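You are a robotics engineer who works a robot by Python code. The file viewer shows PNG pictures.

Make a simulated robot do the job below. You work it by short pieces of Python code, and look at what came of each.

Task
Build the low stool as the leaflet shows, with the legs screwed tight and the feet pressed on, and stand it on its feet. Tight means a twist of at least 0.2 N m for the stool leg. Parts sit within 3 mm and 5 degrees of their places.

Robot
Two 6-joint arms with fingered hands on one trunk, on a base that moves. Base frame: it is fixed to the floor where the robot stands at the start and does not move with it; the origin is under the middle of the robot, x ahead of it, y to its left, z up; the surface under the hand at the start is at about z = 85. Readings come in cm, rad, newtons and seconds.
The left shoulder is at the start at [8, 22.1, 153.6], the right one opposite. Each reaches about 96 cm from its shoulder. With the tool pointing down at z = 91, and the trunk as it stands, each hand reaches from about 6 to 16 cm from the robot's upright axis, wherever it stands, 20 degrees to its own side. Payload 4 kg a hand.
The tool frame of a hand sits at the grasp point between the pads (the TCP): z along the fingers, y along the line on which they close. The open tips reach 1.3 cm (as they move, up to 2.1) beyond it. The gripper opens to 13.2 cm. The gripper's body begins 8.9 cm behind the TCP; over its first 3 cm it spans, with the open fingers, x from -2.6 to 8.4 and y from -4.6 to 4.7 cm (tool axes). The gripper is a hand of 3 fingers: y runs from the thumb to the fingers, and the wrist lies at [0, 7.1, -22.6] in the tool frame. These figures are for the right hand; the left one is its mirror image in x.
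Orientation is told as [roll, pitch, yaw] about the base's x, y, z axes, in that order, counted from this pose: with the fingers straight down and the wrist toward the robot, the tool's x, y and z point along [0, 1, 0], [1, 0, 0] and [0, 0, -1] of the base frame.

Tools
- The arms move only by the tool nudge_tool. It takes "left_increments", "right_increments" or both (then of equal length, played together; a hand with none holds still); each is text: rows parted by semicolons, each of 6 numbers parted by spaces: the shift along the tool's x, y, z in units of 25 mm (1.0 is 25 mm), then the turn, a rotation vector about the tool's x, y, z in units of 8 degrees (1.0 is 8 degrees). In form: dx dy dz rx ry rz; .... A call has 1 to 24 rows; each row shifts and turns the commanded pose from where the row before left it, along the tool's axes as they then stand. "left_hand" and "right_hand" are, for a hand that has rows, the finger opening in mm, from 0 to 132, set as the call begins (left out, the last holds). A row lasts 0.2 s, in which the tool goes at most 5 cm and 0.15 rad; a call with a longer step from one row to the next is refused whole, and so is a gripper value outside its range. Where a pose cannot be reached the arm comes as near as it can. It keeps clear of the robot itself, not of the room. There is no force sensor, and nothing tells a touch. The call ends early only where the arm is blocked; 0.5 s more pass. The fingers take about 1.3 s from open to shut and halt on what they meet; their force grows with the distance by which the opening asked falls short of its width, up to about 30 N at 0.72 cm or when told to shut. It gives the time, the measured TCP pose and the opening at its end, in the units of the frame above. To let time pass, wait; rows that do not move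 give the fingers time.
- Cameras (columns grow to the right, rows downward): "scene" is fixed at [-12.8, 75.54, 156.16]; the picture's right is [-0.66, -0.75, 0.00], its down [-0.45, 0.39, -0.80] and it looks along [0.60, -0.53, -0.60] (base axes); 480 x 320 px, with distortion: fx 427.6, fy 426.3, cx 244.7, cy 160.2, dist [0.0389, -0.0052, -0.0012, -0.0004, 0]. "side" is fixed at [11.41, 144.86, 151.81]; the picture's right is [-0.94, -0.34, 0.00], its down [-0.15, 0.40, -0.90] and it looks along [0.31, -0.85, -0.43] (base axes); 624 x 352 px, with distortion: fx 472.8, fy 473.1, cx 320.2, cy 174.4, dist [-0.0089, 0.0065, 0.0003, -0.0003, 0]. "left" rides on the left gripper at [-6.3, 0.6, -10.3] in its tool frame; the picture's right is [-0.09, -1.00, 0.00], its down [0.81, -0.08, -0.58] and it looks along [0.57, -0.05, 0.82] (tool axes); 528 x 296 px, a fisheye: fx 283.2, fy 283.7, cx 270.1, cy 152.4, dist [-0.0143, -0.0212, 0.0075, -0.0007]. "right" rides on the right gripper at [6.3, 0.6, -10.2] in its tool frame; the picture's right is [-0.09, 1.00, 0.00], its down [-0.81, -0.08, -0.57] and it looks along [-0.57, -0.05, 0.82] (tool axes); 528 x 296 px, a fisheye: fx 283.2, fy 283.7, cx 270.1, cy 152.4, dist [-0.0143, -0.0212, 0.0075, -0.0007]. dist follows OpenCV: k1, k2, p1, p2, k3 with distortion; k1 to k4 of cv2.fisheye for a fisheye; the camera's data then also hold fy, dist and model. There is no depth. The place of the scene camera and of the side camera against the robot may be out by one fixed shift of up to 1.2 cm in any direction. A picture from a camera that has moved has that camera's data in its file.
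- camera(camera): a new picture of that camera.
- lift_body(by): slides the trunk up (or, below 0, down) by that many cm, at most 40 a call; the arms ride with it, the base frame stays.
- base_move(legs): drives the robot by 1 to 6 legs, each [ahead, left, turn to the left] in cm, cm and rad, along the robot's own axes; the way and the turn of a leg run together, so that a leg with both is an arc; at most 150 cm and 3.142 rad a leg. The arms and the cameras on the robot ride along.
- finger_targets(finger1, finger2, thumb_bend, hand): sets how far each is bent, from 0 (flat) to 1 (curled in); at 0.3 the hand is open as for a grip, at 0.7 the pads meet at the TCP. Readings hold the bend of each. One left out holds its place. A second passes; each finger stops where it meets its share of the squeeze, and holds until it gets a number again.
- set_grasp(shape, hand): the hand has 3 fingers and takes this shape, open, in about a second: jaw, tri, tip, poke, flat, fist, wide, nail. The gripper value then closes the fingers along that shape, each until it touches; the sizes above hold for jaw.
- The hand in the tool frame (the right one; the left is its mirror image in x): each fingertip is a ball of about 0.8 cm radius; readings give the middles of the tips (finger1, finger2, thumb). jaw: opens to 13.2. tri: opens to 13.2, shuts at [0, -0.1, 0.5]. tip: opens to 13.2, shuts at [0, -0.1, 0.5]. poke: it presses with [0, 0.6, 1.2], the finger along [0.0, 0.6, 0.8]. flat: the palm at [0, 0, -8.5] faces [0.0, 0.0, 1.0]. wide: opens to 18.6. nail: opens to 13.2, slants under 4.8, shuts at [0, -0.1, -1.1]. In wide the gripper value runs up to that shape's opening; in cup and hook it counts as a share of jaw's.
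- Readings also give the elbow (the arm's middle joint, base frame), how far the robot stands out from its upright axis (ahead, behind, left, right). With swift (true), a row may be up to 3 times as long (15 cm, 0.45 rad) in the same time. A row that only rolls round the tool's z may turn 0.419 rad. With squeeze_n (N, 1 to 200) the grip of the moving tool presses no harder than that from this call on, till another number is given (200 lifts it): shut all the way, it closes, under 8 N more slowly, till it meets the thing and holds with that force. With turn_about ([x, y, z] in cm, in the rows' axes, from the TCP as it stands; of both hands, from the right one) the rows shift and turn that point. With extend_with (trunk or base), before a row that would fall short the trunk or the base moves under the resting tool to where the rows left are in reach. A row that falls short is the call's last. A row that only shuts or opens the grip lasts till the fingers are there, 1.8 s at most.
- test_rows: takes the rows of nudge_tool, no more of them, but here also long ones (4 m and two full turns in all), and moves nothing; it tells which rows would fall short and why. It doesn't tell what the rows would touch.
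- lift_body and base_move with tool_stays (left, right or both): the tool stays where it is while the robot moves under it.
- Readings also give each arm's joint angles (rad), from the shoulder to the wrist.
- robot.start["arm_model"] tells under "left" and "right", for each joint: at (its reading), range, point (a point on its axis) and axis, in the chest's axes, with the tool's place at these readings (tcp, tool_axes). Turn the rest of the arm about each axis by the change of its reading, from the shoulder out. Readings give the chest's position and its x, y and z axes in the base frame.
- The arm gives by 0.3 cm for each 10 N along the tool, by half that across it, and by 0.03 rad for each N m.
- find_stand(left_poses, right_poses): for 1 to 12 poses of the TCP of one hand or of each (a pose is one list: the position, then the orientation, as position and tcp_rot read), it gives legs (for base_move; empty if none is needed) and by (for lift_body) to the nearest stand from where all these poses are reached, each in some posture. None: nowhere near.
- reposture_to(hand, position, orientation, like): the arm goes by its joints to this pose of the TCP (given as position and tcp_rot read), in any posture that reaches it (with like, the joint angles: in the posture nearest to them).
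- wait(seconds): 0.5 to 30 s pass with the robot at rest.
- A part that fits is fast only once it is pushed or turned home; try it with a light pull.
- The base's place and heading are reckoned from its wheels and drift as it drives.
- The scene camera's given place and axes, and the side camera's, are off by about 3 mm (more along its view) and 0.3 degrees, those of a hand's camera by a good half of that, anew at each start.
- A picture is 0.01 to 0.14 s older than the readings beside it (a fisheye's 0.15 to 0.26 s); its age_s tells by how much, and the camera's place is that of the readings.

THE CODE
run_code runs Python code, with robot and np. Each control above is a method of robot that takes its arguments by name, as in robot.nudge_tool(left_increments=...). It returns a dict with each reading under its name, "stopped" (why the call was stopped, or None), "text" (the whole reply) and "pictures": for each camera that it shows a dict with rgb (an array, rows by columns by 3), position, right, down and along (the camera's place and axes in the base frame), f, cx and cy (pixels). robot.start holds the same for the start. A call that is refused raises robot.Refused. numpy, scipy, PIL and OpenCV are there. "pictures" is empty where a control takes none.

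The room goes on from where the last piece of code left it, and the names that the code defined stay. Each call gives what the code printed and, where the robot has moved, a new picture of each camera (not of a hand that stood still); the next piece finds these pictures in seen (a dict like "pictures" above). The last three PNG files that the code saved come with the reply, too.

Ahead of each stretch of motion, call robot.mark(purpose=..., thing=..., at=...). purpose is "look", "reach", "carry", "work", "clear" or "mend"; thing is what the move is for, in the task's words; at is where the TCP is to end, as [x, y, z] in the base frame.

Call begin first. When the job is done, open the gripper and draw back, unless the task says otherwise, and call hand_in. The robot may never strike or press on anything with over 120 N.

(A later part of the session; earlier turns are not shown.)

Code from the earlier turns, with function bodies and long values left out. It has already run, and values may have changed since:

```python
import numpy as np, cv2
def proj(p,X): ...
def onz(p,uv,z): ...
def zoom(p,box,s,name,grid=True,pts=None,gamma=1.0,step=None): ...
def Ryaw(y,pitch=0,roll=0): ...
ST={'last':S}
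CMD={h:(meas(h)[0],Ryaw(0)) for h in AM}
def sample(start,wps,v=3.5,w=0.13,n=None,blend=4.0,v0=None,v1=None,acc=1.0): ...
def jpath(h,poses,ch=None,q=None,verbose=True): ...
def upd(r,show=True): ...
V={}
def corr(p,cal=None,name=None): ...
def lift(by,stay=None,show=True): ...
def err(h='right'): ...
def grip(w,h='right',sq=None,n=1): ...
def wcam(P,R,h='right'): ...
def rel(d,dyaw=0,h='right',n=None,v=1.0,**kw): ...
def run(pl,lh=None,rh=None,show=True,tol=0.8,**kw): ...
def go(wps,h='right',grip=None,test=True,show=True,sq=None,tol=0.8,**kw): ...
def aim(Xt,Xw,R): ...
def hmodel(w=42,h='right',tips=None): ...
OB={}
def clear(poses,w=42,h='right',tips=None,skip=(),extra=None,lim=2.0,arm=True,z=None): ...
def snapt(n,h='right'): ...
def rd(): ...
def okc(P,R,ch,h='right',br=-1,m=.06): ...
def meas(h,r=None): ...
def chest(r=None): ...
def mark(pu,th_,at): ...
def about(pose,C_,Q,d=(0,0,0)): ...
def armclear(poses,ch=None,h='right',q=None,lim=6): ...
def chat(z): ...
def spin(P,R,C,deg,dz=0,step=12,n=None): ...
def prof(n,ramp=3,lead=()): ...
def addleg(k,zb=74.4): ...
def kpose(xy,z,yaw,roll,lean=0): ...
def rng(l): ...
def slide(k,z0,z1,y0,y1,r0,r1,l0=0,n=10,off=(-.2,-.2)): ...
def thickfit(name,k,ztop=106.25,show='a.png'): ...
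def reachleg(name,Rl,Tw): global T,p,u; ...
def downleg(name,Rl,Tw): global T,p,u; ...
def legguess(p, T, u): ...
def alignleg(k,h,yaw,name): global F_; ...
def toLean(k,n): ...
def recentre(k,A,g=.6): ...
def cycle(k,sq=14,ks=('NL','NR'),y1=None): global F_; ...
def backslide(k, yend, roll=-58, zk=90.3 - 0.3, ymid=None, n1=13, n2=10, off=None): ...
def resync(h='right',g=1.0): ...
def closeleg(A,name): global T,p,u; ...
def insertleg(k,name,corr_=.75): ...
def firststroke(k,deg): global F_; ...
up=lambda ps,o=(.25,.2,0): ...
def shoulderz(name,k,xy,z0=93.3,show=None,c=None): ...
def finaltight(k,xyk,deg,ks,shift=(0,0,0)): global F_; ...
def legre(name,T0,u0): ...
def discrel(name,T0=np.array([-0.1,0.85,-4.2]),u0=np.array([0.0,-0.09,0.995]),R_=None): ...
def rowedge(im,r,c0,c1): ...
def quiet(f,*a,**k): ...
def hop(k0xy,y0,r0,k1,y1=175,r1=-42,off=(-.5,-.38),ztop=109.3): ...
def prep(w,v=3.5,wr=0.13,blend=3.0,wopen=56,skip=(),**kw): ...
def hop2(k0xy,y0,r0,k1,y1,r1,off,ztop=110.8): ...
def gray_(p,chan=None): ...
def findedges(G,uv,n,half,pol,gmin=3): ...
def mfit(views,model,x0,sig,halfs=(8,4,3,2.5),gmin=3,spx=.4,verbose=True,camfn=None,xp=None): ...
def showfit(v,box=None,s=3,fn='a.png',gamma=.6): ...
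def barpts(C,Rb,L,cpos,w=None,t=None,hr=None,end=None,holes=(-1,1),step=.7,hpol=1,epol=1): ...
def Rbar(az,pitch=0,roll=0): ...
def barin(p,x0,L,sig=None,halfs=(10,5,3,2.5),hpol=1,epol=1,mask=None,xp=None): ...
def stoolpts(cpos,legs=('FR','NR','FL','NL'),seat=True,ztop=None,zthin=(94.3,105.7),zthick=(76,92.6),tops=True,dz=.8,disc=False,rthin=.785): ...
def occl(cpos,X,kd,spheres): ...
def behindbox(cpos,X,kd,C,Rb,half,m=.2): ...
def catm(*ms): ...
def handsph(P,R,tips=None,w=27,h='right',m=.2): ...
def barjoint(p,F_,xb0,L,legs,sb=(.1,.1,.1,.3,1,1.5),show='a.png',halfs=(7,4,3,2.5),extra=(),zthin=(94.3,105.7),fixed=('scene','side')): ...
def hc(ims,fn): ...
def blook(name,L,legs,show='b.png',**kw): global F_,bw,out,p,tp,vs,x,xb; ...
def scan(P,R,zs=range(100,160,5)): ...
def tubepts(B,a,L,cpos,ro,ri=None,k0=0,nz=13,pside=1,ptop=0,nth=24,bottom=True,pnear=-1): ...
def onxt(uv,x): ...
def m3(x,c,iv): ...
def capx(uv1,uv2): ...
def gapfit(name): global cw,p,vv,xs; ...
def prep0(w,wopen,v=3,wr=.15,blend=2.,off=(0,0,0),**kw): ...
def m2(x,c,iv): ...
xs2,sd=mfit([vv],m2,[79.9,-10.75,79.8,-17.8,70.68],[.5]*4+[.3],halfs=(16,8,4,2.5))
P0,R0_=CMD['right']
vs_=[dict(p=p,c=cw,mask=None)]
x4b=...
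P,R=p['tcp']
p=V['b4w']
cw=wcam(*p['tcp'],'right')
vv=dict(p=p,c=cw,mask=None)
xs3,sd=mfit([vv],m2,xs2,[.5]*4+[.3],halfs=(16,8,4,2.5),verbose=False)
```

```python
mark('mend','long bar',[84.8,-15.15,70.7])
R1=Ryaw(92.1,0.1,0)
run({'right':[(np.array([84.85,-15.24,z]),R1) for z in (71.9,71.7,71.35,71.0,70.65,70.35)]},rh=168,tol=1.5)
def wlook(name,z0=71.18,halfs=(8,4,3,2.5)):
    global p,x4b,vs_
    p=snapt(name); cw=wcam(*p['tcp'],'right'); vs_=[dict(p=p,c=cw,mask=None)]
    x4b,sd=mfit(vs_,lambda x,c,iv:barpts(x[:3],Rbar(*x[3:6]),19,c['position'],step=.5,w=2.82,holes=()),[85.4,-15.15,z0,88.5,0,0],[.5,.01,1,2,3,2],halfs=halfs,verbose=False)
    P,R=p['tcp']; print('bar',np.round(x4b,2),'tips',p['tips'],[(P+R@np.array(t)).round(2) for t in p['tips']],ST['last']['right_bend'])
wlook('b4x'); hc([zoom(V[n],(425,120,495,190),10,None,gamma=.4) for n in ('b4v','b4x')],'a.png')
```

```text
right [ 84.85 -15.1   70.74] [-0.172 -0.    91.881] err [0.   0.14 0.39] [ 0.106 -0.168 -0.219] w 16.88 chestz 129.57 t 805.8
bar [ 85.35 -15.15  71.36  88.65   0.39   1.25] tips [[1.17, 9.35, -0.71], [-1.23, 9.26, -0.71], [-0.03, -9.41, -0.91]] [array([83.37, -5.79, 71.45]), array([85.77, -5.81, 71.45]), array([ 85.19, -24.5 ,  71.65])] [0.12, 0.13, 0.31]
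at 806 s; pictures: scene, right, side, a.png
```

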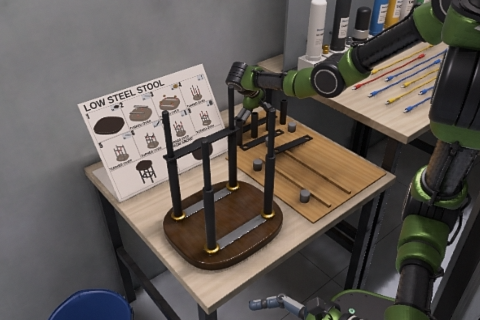

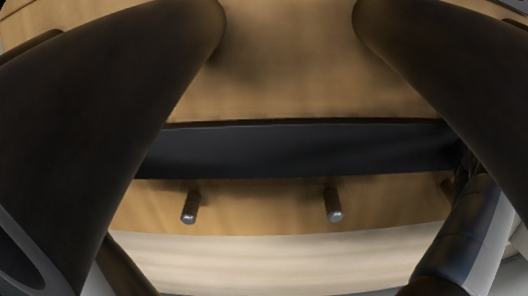

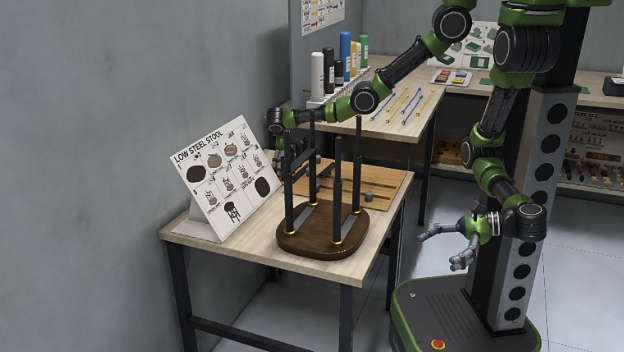

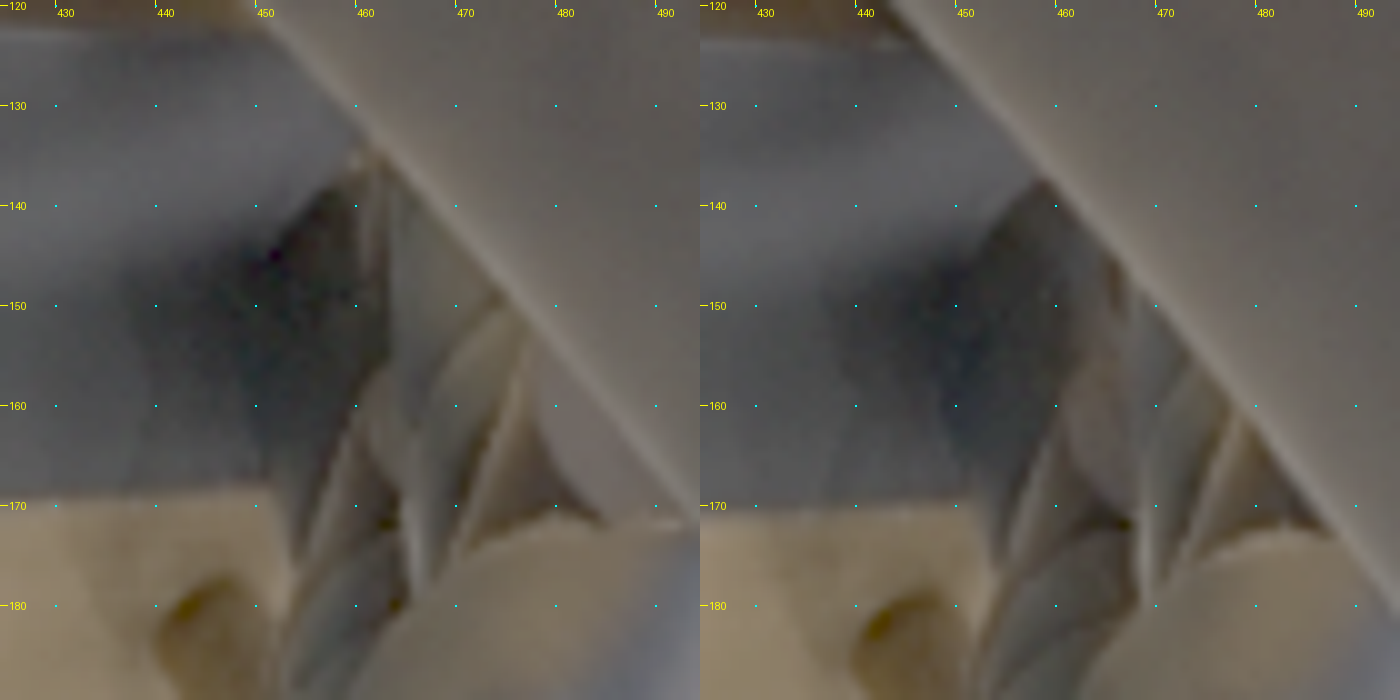

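```python
upd(robot.finger_targets(finger1=0.07,finger2=0.25,hand='right'))
wlook('b4y')
```

```text
left [16.69  46.001 86.06 ] [-76.146  -0.172 137.545] err [-0.04 -0.15 -0.26] [ 0.123 -0.035 -0.058] w 9.94 chestz 129.56 t 806.9
right [ 85.06 -15.    70.8 ] [-0.401 -0.344 91.823] err [0.21 0.24 0.45] [ 0.457 -0.386 -0.278] w 17.46 chestz 129.56 t 806.9
bar [ 85.69 -15.15  71.11  88.47   0.35  -1.29] tips [[1.23, 9.65, -0.95], [-1.21, 9.32, -0.5], [0.01, -9.39, -0.78]] [array([83.52, -5.4 , 71.8 ]), array([85.97, -5.65, 71.36]), array([ 85.34, -24.39,  71.52])] [0.09, 0.12, 0.31]
at 807 s; pictures: scene, right, side
```

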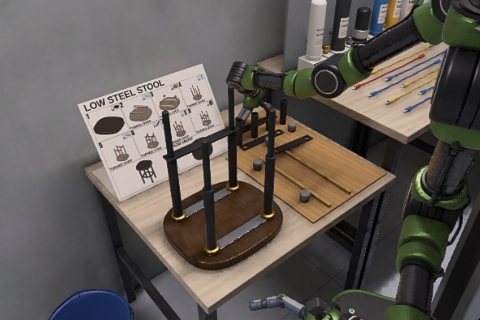

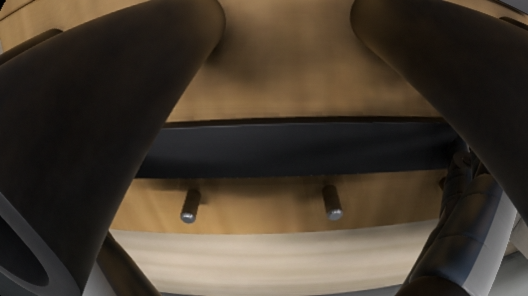

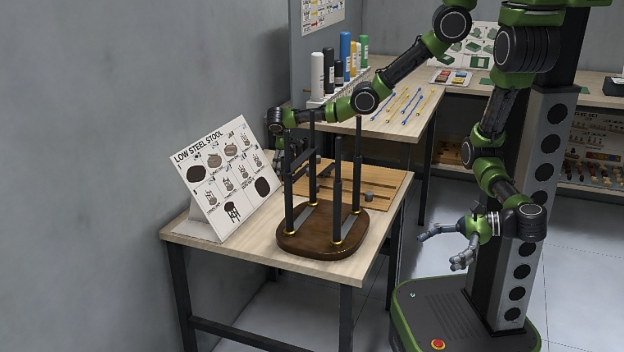

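```python
mark('carry','long bar',[55,-8,73])
P0,R0_=CMD['right']
run({'right':[(P0+[.1,.15,z],R0_) for z in (.15,.3,.45,.6,.8,1.0,1.2)]},tol=1.5)
wlook('b4z',71.6,(16,8,4,3,2.5)); showfit(vs_[0],(0,0,528,296),3)
```

```text
right [ 85.   -14.92  71.54] [ 0.057  0.401 91.995] err [ 0.05  0.17 -0.01] [-0.303  0.047 -0.105] w 17.08 chestz 129.48 t 808.9
bar [ 85.55 -15.15  71.28  88.5    0.34   1.07] tips [[1.23, 9.65, -0.95], [-1.18, 8.77, -0.16], [-0.07, -8.92, -0.54]] [array([83.44, -5.31, 72.42]), array([85.87, -6.11, 71.64]), array([ 85.38, -23.83,  72.14])] [0.09, 0.18, 0.32]
at 809 s; pictures: scene, right, side, a.png
```

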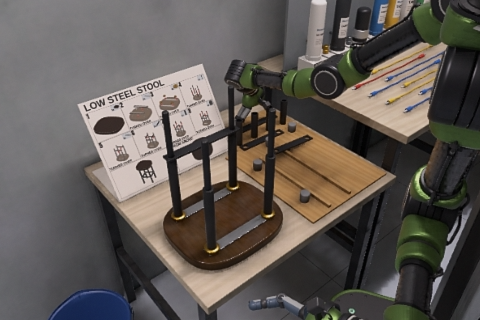

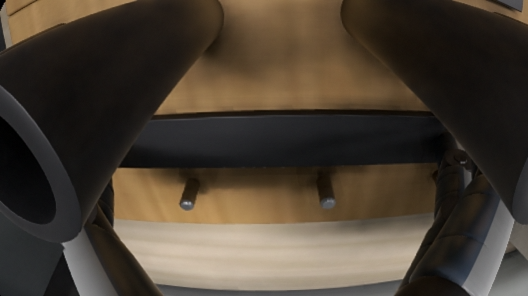

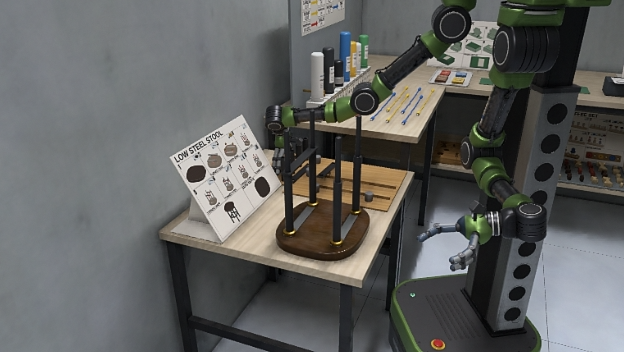

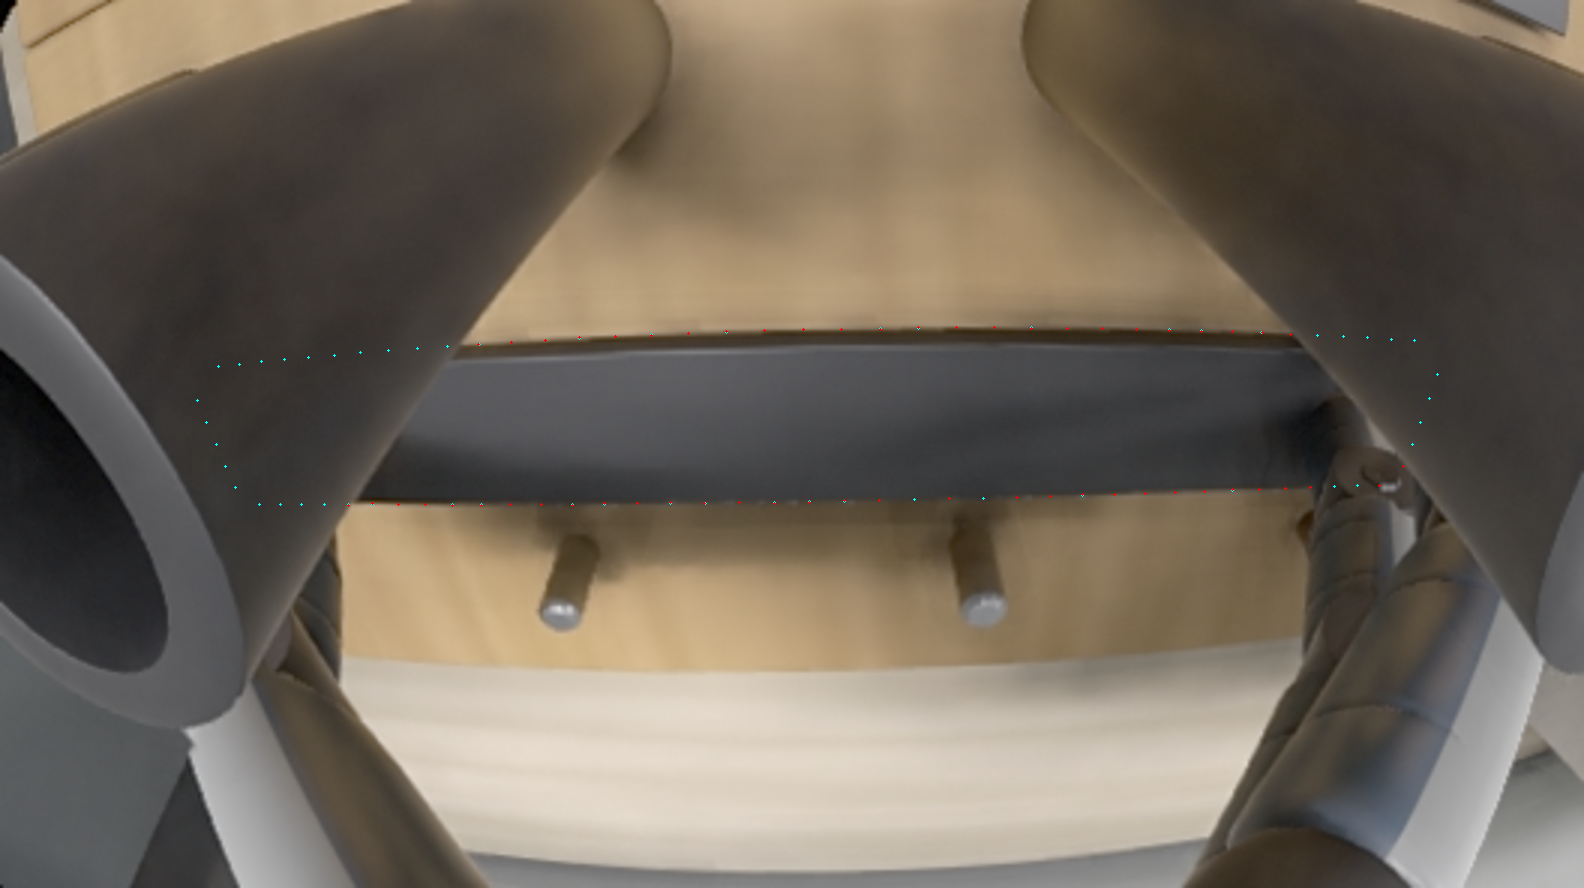

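```python
TH=np.array([0,-7.5,.4])
def thpose(X,yaw=168,lean=-13): 
    R=Ryaw(yaw,lean); return (np.array(X,float)-R@TH,R)
for yaw in (164,168,172):
  for X in ((82.8,-15.6,71.55),(87,-15.6,74.4),(82.8,-15.6,80)):
    P,R=thpose(X,yaw); print(yaw,X,scan(P,R,range(125,147,3)))
for yaw in (170,174): 
    for z in (72.9,77): print('pinch',yaw,z,scan((87.9,-15.6,z),Ryaw(yaw),range(125,147,3)))
ps=[thpose(X) for X in ((82.8,-15.6,80),(82.8,-15.6,76),(82.8,-15.6,71.6),(84.5,-15.6,71.6),(87,-15.6,74.4))]
clear(ps,132,'right',lim=2.5,skip=('tray','table','b4'))
```

```text
164 (82.8, -15.6, 71.55)  125:1.56 128:1.49 131:1.41 134:1.32 137:1.22 140:1.10 143:0.96 146:0.78
164 (87, -15.6, 74.4)  125:1.45 128:1.38 131:1.31 134:1.22 137:1.12 140:1.00 143:0.86 146:0.66
164 (82.8, -15.6, 80)  125:1.71 128:1.66 131:1.61 134:1.55 137:1.47 140:1.39 143:1.30 146:1.20
168 (82.8, -15.6, 71.55)  125:1.57 128:1.50 131:1.42 134:1.33 137:1.23 140:1.11 143:0.97 146:0.80
168 (87, -15.6, 74.4)  125:1.46 128:1.39 131:1.32 134:1.23 137:1.13 140:1.01 143:0.87 146:0.68
168 (82.8, -15.6, 80)  125:1.72 128:1.67 131:1.62 134:1.55 137:1.48 140:1.40 143:1.31 146:1.21
172 (82.8, -15.6, 71.55)  125:1.57 128:1.50 131:1.43 134:1.34 137:1.24 140:1.12 143:0.98 146:0.81
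172 (87, -15.6, 74.4)  125:1.47 128:1.40 131:1.33 134:1.24 137:1.14 140:1.03 143:0.88 146:0.70
172 (82.8, -15.6, 80)  125:1.73 128:1.68 131:1.63 134:1.56 137:1.49 140:1.41 143:1.32 146:1.22
pinch 170 72.9  125:1.23 128:1.14 131:1.04 134:0.91 137:0.76 140:0.51 143:-- 146:--
pinch 170 77  125:1.33 128:1.26 131:1.17 134:1.08 137:0.96 140:0.82 143:0.62 146:--
pinch 174 72.9  125:1.23 128:1.15 131:1.05 134:0.92 137:0.77 140:0.53 143:-- 146:--
pinch 174 77  125:1.33 128:1.26 131:1.18 134:1.08 137:0.97 140:0.83 143:0.63 146:--
clear: [('foot3', (0.51, 3, (-1.2, 7.4, 0.5))), ('sl3', (0.61, 2, (0.0, -4.2, -7.6))), ('b2', (1.12, 2, (1.2, 7.4, 0.5))), ('sl2', (2.25, 2, (0.0, -1.9, -11.5))), ('peg1', (2.46, 4, (0.0, -7.4, 0.4)))]
at 809 s; pictures: none, as the robot has not moved
```

```python
import time
print(CMD['right'])
print(ST['last']['text'][:1500])
from PIL import Image
for c in ['scene','side','right']:
    r=robot.camera(camera=c)
    p=r['pictures'][c]
    Image.fromarray(p['rgb']).resize((p['rgb'].shape[1]*2,p['rgb'].shape[0]*2),Image.LANCZOS).save(f'/tmp/c_{c}.png')
print([k for k in OB.keys()])
```

```text
(array([ 84.95, -15.09,  71.55]), array([[-0.999, -0.037,  0.   ],
       [-0.037,  0.999, -0.002],
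       [-0.   , -0.002, -1.   ]]))
clock: 808.9
left_position: [17.1, 45.85, 86.11]
left_tcp_rot: [-1.329, -0.003, 2.398]
left_width: 9.94
left_shape: jaw
left_bend: [0.4, 0.39, 0.4]
left_fingertips: [[-1.19, 5.82, 0.46], [1.18, 5.82, 0.56], [-0.05, -5.88, 0.44]]
left_joint angles: [1.475, -0.531, 0.0, 2.103, 1.377, -1.866, 0.099]
left_elbow: [10.58, 3.31, 95.31]
right_position: [85.18, -15.3, 71.54]
right_tcp_rot: [0.001, 0.007, 1.603]
right_width: 17.08
right_shape: fingers
right_bend: [0.09, 0.18, 0.32]
right_fingertips: [[1.23, 9.65, -0.95], [-1.18, 8.77, -0.16], [-0.07, -8.92, -0.54]]
right_joint angles: [0.297, 0.689, 0.0, 0.735, -0.691, -1.574, -1.335]
right_elbow: [52.46, -15.06, 102.97]
right joints allow a turn about the tool's z of: [0.349, -1.396]
trunk travel left (down, up): [-54.8, 29.2]
robot x, y, heading: [8.16, -5.38, 0.508]
stands out: [70.9, 29.0, 47.5, 55.5]
chest position: [8.53, -5.42, 129.48]
chest axes: [[0.8717, 0.49, -0.0019], [-0.49, 0.8717, 0.0004], [0.0018, 0.0006, 1.0]]
['ntable', 'tray', 'table', 'rodA', 'rodB', 'b2', 'b3', 'foot1', 'foot2', 'foot3', 'foot4', 'stFR', 'stNR', 'stFL', 'stNL', 'seat', 'leaflet', 'discFR', 'discNR', 'discFL', 'discNL', 'LFR', 'TFR', 'LFL', 'TFL', 'LNL', 'TNL', 'panel', 'tube', 'gear', 'gear2', 'LNR', 'TNR', 'BF', 'peg0', 'peg1', 'peg2', 'peg3', 'sl1', 'sl2', 'sl3', 'sl4', 'b4']
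at 809 s; pictures: c_scene.png, c_side.png, c_right.png
```

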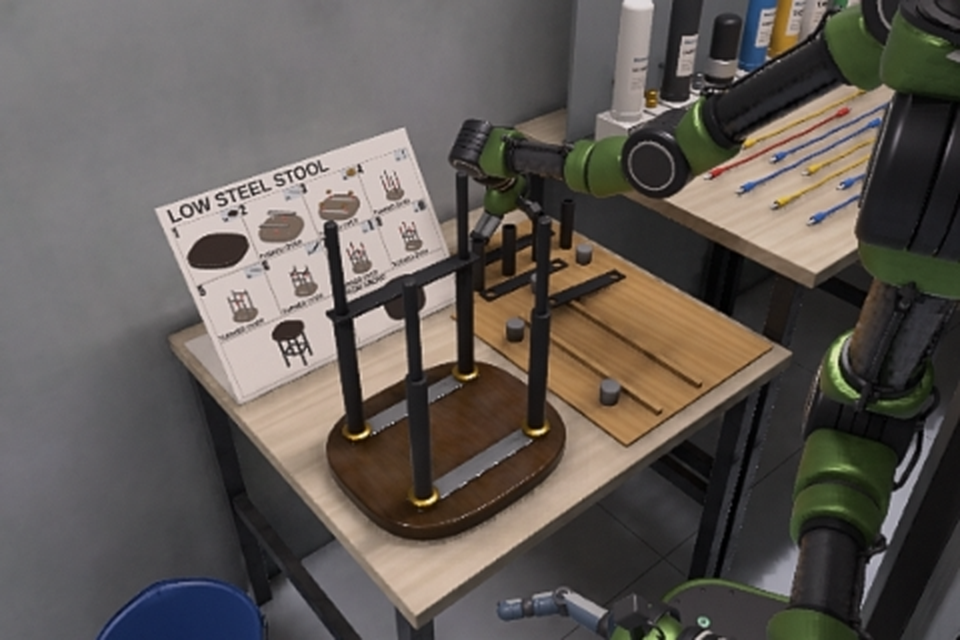

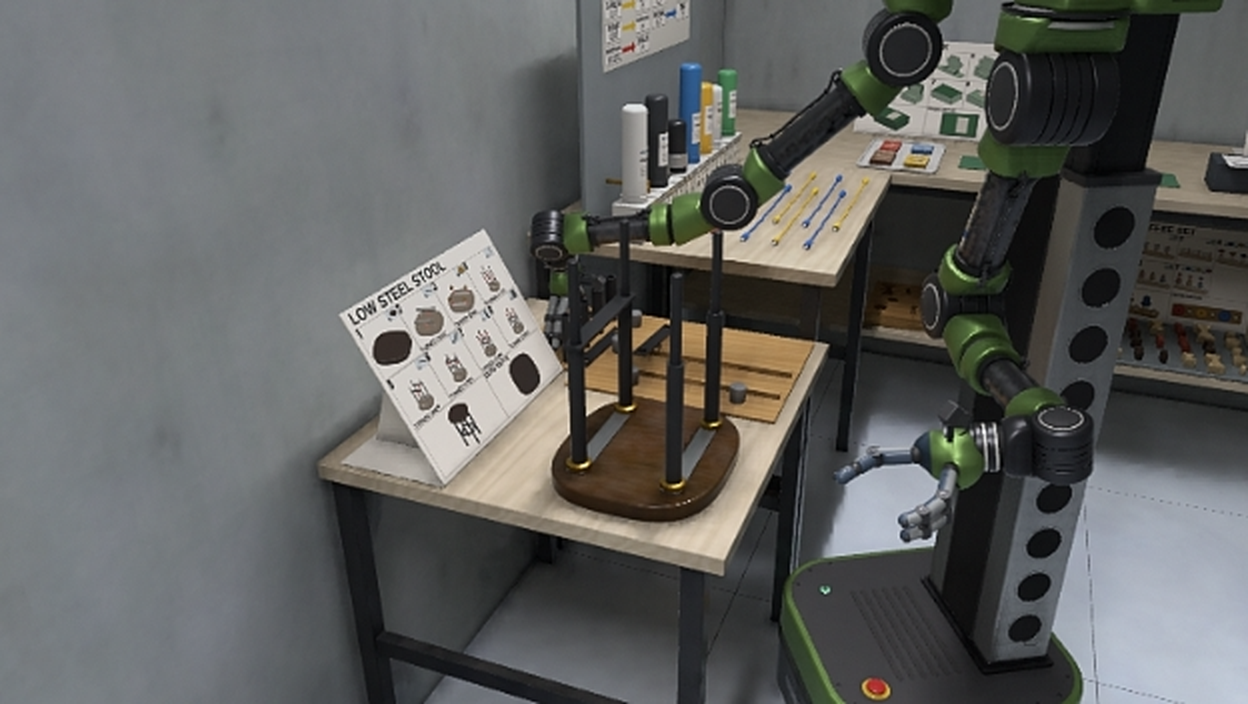

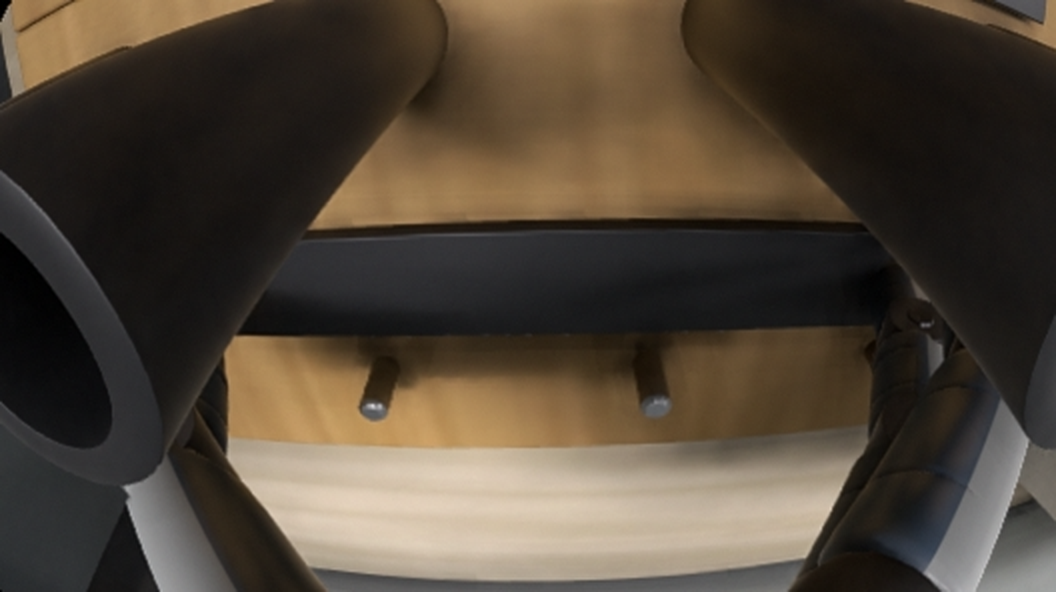

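```python
import inspect
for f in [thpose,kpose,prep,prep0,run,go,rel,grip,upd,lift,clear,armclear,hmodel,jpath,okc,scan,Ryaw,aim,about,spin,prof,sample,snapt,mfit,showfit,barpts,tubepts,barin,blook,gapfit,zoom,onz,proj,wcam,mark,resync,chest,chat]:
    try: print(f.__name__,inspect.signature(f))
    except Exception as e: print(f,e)
print(thpose(np.array([82.8,-15.4,71.55]),yaw=168,lean=-13))
print(TH)
for k in ['b4','sl2','sl3','peg1','peg2','foot3','b3','b2']: print(k,OB[k])
import dis
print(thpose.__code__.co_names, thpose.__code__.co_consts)
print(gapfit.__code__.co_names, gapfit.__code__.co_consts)
```

```text
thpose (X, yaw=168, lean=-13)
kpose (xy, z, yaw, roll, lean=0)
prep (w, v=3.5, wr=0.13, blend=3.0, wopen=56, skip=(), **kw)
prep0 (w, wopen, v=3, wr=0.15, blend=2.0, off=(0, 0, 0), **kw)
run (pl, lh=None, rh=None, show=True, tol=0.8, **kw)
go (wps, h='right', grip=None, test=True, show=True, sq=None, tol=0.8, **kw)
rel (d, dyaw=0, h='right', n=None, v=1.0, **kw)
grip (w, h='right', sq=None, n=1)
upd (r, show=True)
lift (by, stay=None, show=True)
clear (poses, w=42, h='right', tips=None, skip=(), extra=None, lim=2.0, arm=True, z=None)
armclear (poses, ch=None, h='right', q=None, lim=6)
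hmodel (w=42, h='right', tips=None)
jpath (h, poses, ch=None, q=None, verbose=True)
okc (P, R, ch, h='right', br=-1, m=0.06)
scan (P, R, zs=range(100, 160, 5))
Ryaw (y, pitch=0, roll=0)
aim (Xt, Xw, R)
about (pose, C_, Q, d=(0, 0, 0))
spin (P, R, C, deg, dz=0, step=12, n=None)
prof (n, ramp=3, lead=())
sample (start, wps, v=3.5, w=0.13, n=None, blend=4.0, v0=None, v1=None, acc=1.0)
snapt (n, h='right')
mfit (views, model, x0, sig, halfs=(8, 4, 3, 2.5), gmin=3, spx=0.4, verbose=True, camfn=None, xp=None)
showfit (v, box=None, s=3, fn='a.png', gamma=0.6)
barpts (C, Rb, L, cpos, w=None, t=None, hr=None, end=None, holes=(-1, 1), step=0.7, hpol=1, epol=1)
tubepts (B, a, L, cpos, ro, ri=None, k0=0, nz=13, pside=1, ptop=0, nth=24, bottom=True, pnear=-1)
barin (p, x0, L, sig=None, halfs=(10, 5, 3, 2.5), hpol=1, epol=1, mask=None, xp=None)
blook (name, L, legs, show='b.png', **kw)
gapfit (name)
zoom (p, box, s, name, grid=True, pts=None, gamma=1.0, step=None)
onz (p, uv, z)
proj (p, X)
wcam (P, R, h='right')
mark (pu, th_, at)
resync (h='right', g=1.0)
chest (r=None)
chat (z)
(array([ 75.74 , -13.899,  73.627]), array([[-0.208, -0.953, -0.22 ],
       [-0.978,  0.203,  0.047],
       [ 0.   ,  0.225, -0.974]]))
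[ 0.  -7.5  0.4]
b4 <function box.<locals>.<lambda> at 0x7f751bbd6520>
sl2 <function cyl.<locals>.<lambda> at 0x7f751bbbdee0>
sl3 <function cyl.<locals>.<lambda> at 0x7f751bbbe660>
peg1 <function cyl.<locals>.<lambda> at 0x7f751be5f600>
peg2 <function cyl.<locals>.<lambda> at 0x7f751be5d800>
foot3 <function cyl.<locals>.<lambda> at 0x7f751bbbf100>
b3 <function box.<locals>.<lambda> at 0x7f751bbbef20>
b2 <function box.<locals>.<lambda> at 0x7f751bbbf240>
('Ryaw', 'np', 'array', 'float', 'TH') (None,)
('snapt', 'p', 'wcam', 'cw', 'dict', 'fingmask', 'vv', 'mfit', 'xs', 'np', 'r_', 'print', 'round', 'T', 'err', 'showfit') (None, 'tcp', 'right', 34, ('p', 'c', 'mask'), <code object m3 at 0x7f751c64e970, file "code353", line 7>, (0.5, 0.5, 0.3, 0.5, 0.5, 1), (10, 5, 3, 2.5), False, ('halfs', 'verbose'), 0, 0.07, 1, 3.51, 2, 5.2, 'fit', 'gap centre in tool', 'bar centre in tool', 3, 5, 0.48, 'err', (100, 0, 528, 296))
at 809 s; pictures: none, as the robot has not moved
```

```python
P0,Rc=CMD['right']
X0=np.array([82.75,-15.3,71.68])
Pa,Ra=thpose(X0,168,-13)
Ph=Pa+np.array([0.8,0,7.5])
w=[(P0+np.array([0,0,11.5]),Rc),(np.array([80.5,-14.5,84.5]),Ryaw(135,-6)),(Pa+np.array([0.5,0,8.5]),Ra),(Pa+np.array([0.3,0,1.2]),Ra)]
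pl=prep0(w,132,v=3,wr=0.14)
print(len(pl))
for P,R in pl: print(P.round(2), np.degrees(np.arctan2(R[1,1],R[0,1])).round(1))
```

```text
rows 17
clear: [('b4', (-0.41, 0, (-1.2, 7.4, 0.5))), ('tray', (0.11, 0, (-1.2, 7.4, 0.5))), ('table', (0.59, 0, (-1.2, 7.4, 0.5))), ('sl3', (1.11, 50, (0.0, -4.6, -6.9))), ('sl2', (1.47, 1, (1.2, 4.4, -7.2)))]
right n 17 min margin 0.19 maxstep 0.13 bad [] qend [ 0.365  0.304  0.     1.482 -0.165 -1.346 -2.782]
 arm: []
17
[ 84.95 -15.09  73.22] 92.1
[ 84.95 -15.09  75.83] 92.1
[ 84.95 -15.09  78.78] 92.1
[ 84.94 -15.09  81.73] 92.2
[ 84.29 -15.    83.27] 98.5
[ 83.48 -14.89  83.53] 106.3
[ 82.67 -14.79  83.79] 114.1
[ 81.86 -14.68  84.06] 121.9
[ 81.05 -14.57  84.32] 129.7
[ 80.17 -14.45  84.32] 137.5
[ 79.16 -14.28  83.8 ] 145.2
[ 78.16 -14.12  83.28] 152.9
[ 77.15 -13.96  82.76] 160.6
[ 76.22 -13.81  81.39] 167.6
[ 76.09 -13.8   78.47] 168.0
[ 76.02 -13.8   76.23] 168.0
[ 75.99 -13.8   74.96] 168.0
at 809 s; pictures: none, as the robot has not moved
```

```python
mark('mend','second long bar (tip it up against the pegs to get a grip)',list(Pa))
P0,Rc=CMD['right']
r=run({'right':[(P0+np.array([0,0,d]),Rc) for d in (1.2,3.0)]},show=False)
w=[(P0+np.array([0,0,11.5]),Rc),(np.array([80.5,-14.5,84.5]),Ryaw(135,-6)),(Pa+np.array([0.5,0,8.5]),Ra),(Pa+np.array([0.3,0,1.6]),Ra)]
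pl=prep0(w,132,v=3,wr=0.14)
r=run({'right':pl},rh=132)
print(ST['last']['right_shape'],ST['last']['right_fingertips'],ST['last']['right_bend'],err('right'))
p=snapt('f1')
zoom(V['f1'],(0,0,528,296),2,'a.png',grid=False,gamma=0.7)
```

```text
rows 16
clear: [('sl3', (1.18, 47, (0.0, -5.0, -6.2))), ('b4', (1.37, 47, (0.0, -7.4, 0.4))), ('sl2', (1.58, 0, (1.2, 5.4, -5.5))), ('tray', (1.81, 47, (0.0, -7.4, 0.4)))]
right n 16 min margin 0.19 maxstep 0.13 bad [] qend [ 0.364  0.305  0.     1.492 -0.165 -1.357 -2.783]
 arm: []
right [ 75.897 -13.714  75.5  ] [  0.344 -12.949 167.797] err [-0.093  0.086  0.143] [-0.338  0.02  -0.125] w 13.19 chestz 129.48 t 813.7
wide [[1.16, 7.43, 0.65], [-1.23, 7.33, 0.51], [-0.03, -7.47, 0.41]] [0.3, 0.3, 0.28] [-0.093  0.086  0.143]
at 814 s; pictures: scene, right, side, a.png
```

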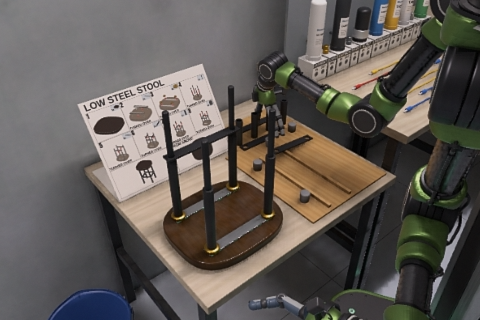

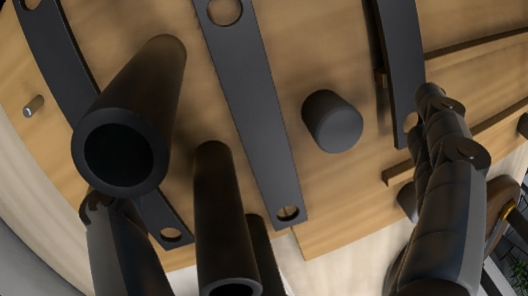

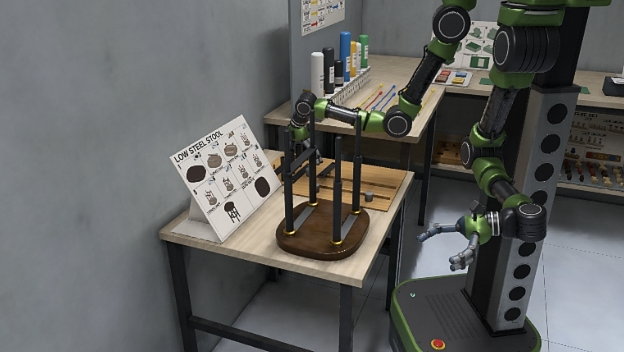

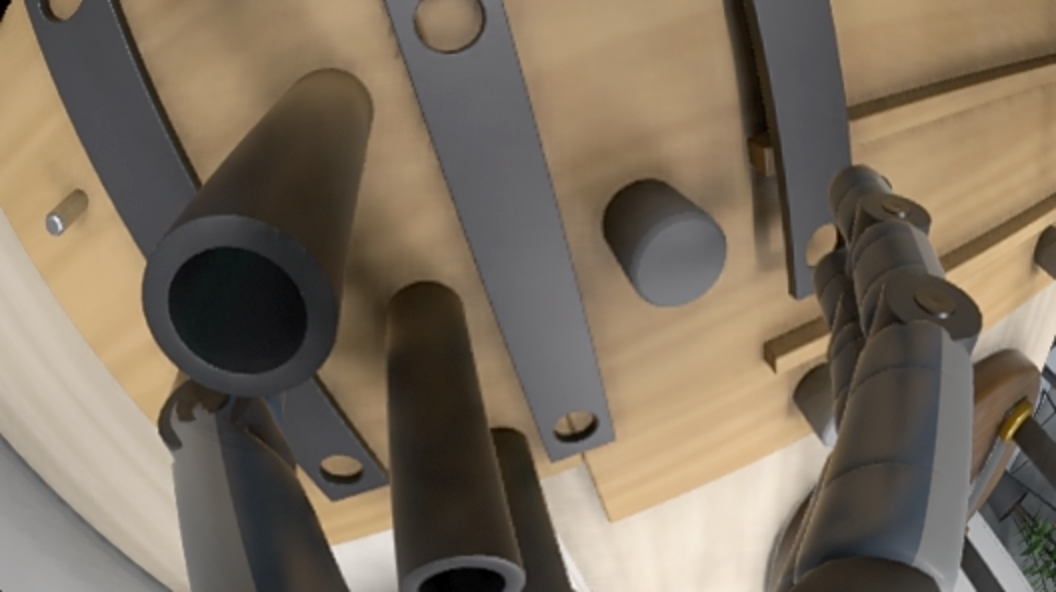

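```python
p=V['f1']
print(p.keys())
P,R=p['tcp']
cw=wcam(P,R,'right')
print(type(cw), cw.keys() if isinstance(cw,dict) else cw)
for nm,uv,z in [('b4 hole+y',(341/2,468/2),71.13),('b4 corner a',(333/2,499/2),71.13),('b4 corner b',(388/2,483/2),71.13),('far edge',(100/2,182/2),71.13),('near edge',(160/2,110/2),71.13),('peg base',(77/2,200/2),70.65),('peg top',(57/2,223/2),72.85),('sl3 top',(238/2,309/2),80.3),('foot3 top',(675/2,262/2),73.6),('b3 hole',(449/2,19/2),71.13),('b3 hole2',(576/2,425/2),71.13)]:
    print(nm,onz(cw,np.array(uv),z).round(2))
print('thumb',(P+R@np.array([0,-7.47,0.41])).round(2))
import dis
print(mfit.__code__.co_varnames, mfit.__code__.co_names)
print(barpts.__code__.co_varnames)
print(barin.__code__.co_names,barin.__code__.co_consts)
```

```text
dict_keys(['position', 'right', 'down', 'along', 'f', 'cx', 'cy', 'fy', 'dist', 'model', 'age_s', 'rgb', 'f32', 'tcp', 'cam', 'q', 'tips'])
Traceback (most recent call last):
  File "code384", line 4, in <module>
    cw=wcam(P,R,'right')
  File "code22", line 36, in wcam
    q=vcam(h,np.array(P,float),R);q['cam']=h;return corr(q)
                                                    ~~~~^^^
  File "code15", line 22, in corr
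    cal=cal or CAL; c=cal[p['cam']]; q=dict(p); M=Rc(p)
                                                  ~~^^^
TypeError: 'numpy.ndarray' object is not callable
at 814 s; pictures: none, as the robot has not moved
```

```python
import dis,gc,types
c=[o for o in gc.get_objects() if isinstance(o,types.FunctionType) and o.__name__=='Rc']
print(c)
dis.dis(corr)
us=[k for k,v in globals().items() if isinstance(v,types.FunctionType) and 'Rc' in v.__code__.co_names]
print(us)
```

```text
[]
 21           RESUME                   0

 22           LOAD_FAST                1 (cal)
              COPY                     1
              TO_BOOL
              POP_JUMP_IF_TRUE         6 (to L1)
              POP_TOP
              LOAD_GLOBAL              0 (CAL)
      L1:     STORE_FAST_LOAD_FAST    17 (cal, cal)
              LOAD_FAST                0 (p)
              LOAD_CONST               1 ('cam')
              BINARY_SUBSCR
              BINARY_SUBSCR
              STORE_FAST               3 (c)
              LOAD_GLOBAL              3 (dict + NULL)
              LOAD_FAST                0 (p)
              CALL                     1
              STORE_FAST               4 (q)
              LOAD_GLOBAL              5 (Rc + NULL)
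              LOAD_FAST                0 (p)
              CALL                     1
              STORE_FAST               5 (M)

 23           LOAD_FAST                0 (p)
              LOAD_CONST               2 ('position')
              BINARY_SUBSCR
              LOAD_FAST_LOAD_FAST     83 (M, c)
              LOAD_CONST               0 (None)
              LOAD_CONST               3 (3)
              BINARY_SLICE
              BINARY_OP                4 (@)
              BINARY_OP                0 (+)
              STORE_FAST_LOAD_FAST   101 (pos, M)
              LOAD_GLOBAL              7 (rv + NULL)
              LOAD_FAST                3 (c)
              LOAD_CONST               3 (3)
              LOAD_CONST               0 (None)
              BINARY_SLICE
              CALL                     1
              BINARY_OP                4 (@)
              STORE_FAST               5 (M)

 24           LOAD_FAST                0 (p)
              LOAD_ATTR                9 (get + NULL|self)
              LOAD_CONST               4 ('pre')
              CALL                     1
              TO_BOOL
              POP_JUMP_IF_FALSE       65 (to L2)

 25           LOAD_GLOBAL              7 (rv + NULL)
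              LOAD_GLOBAL             10 (np)
              LOAD_ATTR               13 (array + NULL|self)
              LOAD_CONST               5 (0)
              LOAD_CONST               5 (0)
              LOAD_FAST                1 (cal)
              LOAD_CONST               4 ('pre')
              BINARY_SUBSCR
              LOAD_CONST               6 (2)
              BINARY_SUBSCR
              BUILD_LIST               3
              CALL                     1
              CALL                     1
              STORE_FAST_LOAD_FAST   119 (Q, Q)
              LOAD_FAST                6 (pos)
              BINARY_OP                4 (@)
              LOAD_FAST                1 (cal)
              LOAD_CONST               4 ('pre')
              BINARY_SUBSCR
              LOAD_CONST               5 (0)
              BINARY_SUBSCR
              LOAD_FAST                1 (cal)
              LOAD_CONST               4 ('pre')
              BINARY_SUBSCR
              LOAD_CONST               7 (1)
              BINARY_SUBSCR
              LOAD_CONST               5 (0)
              BUILD_LIST               3
              BINARY_OP                0 (+)
              STORE_FAST_LOAD_FAST   103 (pos, Q)
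              LOAD_FAST                5 (M)
              BINARY_OP                4 (@)
              STORE_FAST               5 (M)

 26   L2:     LOAD_FAST_LOAD_FAST     33 (name, cal)
              LOAD_CONST               8 ('v')
              BINARY_SUBSCR
              CONTAINS_OP              0
              POP_JUMP_IF_FALSE       32 (to L3)

 27           LOAD_FAST                1 (cal)
              LOAD_CONST               8 ('v')
              BINARY_SUBSCR
              LOAD_FAST                2 (name)
              BINARY_SUBSCR
              STORE_FAST_LOAD_FAST   134 (d, pos)
              LOAD_FAST                8 (d)
              LOAD_CONST               0 (None)
              LOAD_CONST               3 (3)
              BINARY_SLICE
              BINARY_OP                0 (+)
              STORE_FAST               6 (pos)
              LOAD_GLOBAL              7 (rv + NULL)
              LOAD_FAST                8 (d)
              LOAD_CONST               3 (3)
              LOAD_CONST               0 (None)
              BINARY_SLICE
              CALL                     1
              LOAD_FAST                5 (M)
              BINARY_OP                4 (@)
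              STORE_FAST               5 (M)

 28   L3:     LOAD_FAST_LOAD_FAST    100 (pos, q)
              LOAD_CONST               2 ('position')
              STORE_SUBSCR
              LOAD_FAST                5 (M)
              LOAD_ATTR               14 (T)
              UNPACK_SEQUENCE          3
              LOAD_FAST                4 (q)
              LOAD_CONST               9 ('right')
              STORE_SUBSCR
              LOAD_FAST                4 (q)
              LOAD_CONST              10 ('down')
              STORE_SUBSCR
              LOAD_FAST                4 (q)
              LOAD_CONST              11 ('along')
              STORE_SUBSCR
              LOAD_FAST                4 (q)
              RETURN_VALUE
['ray', 'proj', 'corr', 'movecam', 'truetool']
at 814 s; pictures: none, as the robot has not moved
```

```python
def Rc(p): return np.array([p['right'],p['down'],p['along']],float).T
p=V['f1']
P,R=p['tcp']
cw=wcam(P,R,'right')
for nm,uv,z in [('b4 hole+y',(341/2,468/2),71.13),('b4 corner a',(333/2,499/2),71.13),('b4 corner b',(388/2,483/2),71.13),('far edge',(100/2,182/2),71.13),('near edge',(160/2,110/2),71.13),('peg base',(77/2,200/2),70.65),('peg top',(57/2,223/2),72.85),('sl3 top',(238/2,309/2),80.3),('foot3 top',(675/2,262/2),73.6),('b3 hole',(449/2,19/2),71.13),('b3 hole2',(576/2,425/2),71.13)]:
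    print(nm,onz(cw,np.array(uv),z).round(2))
print('thumb',(P+R@np.array([0,-7.47,0.41])).round(2))
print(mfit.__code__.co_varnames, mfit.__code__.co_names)
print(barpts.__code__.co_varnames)
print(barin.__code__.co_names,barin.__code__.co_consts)
GLB=set(k for k,v in globals().items() if callable(v))
print(sorted(GLB))
```

```text
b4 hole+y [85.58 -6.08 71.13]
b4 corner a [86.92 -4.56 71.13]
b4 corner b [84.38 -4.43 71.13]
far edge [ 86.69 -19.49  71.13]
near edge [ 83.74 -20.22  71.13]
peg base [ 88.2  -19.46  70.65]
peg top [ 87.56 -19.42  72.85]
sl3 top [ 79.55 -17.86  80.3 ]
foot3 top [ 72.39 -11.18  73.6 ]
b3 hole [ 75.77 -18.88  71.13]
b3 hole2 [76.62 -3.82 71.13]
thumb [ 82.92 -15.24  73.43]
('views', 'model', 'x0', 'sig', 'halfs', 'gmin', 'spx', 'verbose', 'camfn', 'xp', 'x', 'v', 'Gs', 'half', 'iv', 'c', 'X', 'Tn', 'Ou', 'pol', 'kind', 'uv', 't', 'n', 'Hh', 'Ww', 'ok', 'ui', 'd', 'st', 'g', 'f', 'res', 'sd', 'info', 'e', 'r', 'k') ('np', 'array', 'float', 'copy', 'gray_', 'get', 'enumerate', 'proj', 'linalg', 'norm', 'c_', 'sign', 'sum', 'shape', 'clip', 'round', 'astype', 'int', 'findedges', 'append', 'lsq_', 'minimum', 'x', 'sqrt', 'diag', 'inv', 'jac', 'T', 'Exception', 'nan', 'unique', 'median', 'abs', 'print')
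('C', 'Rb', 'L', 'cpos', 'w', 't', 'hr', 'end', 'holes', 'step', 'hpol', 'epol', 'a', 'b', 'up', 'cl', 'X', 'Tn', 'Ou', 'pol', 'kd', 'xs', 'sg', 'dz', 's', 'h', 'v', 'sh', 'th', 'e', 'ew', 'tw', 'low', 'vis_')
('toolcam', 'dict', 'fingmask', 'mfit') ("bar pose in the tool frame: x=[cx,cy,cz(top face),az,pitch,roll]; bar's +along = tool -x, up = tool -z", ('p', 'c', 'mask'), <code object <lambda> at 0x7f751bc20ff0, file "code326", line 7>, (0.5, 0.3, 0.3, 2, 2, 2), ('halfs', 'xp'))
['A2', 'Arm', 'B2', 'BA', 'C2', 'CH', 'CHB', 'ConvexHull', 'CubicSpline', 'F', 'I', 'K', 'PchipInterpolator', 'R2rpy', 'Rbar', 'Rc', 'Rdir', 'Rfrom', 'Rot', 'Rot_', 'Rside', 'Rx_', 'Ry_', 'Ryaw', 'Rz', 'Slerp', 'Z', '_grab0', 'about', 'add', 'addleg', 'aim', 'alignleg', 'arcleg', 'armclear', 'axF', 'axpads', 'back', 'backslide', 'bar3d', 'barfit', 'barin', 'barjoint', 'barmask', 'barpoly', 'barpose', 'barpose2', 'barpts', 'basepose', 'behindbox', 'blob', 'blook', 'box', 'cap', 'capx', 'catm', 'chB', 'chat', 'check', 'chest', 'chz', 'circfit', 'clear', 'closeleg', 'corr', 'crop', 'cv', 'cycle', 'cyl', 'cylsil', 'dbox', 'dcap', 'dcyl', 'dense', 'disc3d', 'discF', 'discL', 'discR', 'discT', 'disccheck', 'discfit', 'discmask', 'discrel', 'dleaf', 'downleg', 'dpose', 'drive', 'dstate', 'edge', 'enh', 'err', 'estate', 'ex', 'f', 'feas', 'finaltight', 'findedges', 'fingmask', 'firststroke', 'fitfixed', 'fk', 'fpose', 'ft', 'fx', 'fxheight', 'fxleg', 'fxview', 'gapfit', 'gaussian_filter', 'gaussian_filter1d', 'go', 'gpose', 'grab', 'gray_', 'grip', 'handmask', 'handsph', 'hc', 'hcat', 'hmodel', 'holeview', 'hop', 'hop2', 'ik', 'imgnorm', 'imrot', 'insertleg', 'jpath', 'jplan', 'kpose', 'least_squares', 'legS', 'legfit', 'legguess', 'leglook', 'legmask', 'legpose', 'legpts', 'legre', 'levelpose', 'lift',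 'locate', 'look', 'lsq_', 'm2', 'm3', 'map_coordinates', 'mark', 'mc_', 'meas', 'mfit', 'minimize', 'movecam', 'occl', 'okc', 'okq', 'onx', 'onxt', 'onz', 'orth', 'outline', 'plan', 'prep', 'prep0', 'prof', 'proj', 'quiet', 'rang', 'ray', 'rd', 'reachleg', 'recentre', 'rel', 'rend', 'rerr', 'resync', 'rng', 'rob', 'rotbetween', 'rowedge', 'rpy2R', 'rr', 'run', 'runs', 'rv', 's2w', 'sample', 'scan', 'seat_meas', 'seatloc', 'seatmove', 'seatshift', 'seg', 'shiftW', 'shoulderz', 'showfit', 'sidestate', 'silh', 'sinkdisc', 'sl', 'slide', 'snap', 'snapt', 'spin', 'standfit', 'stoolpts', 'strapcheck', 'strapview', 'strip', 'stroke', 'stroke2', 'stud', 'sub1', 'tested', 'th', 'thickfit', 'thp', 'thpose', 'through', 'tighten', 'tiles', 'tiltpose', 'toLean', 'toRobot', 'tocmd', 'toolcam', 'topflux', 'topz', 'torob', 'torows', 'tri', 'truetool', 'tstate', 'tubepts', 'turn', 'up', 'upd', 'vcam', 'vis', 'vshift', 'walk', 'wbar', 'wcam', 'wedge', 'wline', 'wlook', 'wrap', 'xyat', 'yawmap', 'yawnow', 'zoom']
at 814 s; pictures: none, as the robot has not moved
```

```python
P0,R0_=CMD['right']
ds=[(-0.3,0,-0.8),(-0.4,0,-1.6),(-0.35,0,-1.85),(0.1,0,-1.85),(0.7,0,-1.85),(1.25,0,-1.85),(1.6,0,-1.85)]
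pl=[(P0+np.array(d),R0_) for d in ds]
print(clear(pl,132,skip=('b4','tray','table')))
r=run({'right':pl})
def thumbw():
    P,R=meas('right'); t=np.array(ST['last']['right_fingertips'][2]); return P+R@t,t
print(thumbw(),ST['last']['right_bend'])
snapt('f2')
zoom(V['f2'],(0,0,528,296),2,'a.png',grid=False,gamma=0.7)
```

```text
clear: [('foot3', (0.3, 6, (-1.2, 7.4, 0.5))), ('sl3', (0.78, 1, (0.0, -4.2, -7.6))), ('b2', (0.95, 2, (1.2, 7.4, 0.5))), ('sl2', (1.93, 2, (0.0, -1.9, -11.5)))]
{'b2': (0.95, 2, (1.2, 7.4, 0.5)), 'sl3': (0.78, 1, (0.0, -4.2, -7.6)), 'foot3': (0.3, 6, (-1.2, 7.4, 0.5)), 'sl2': (1.93, 2, (0.0, -1.9, -11.5))}
right [ 77.437 -13.79   73.62 ] [  0.344 -12.376 167.568] err [-0.153  0.01   0.113] [-0.46  -0.539 -0.356] w 13.15 chestz 129.48 t 815.7
(array([ 84.145, -15.354,  71.556]), array([ 0.08, -7.17,  0.54])) [0.3, 0.3, 0.3]
at 816 s; pictures: scene, right, side, a.png
```

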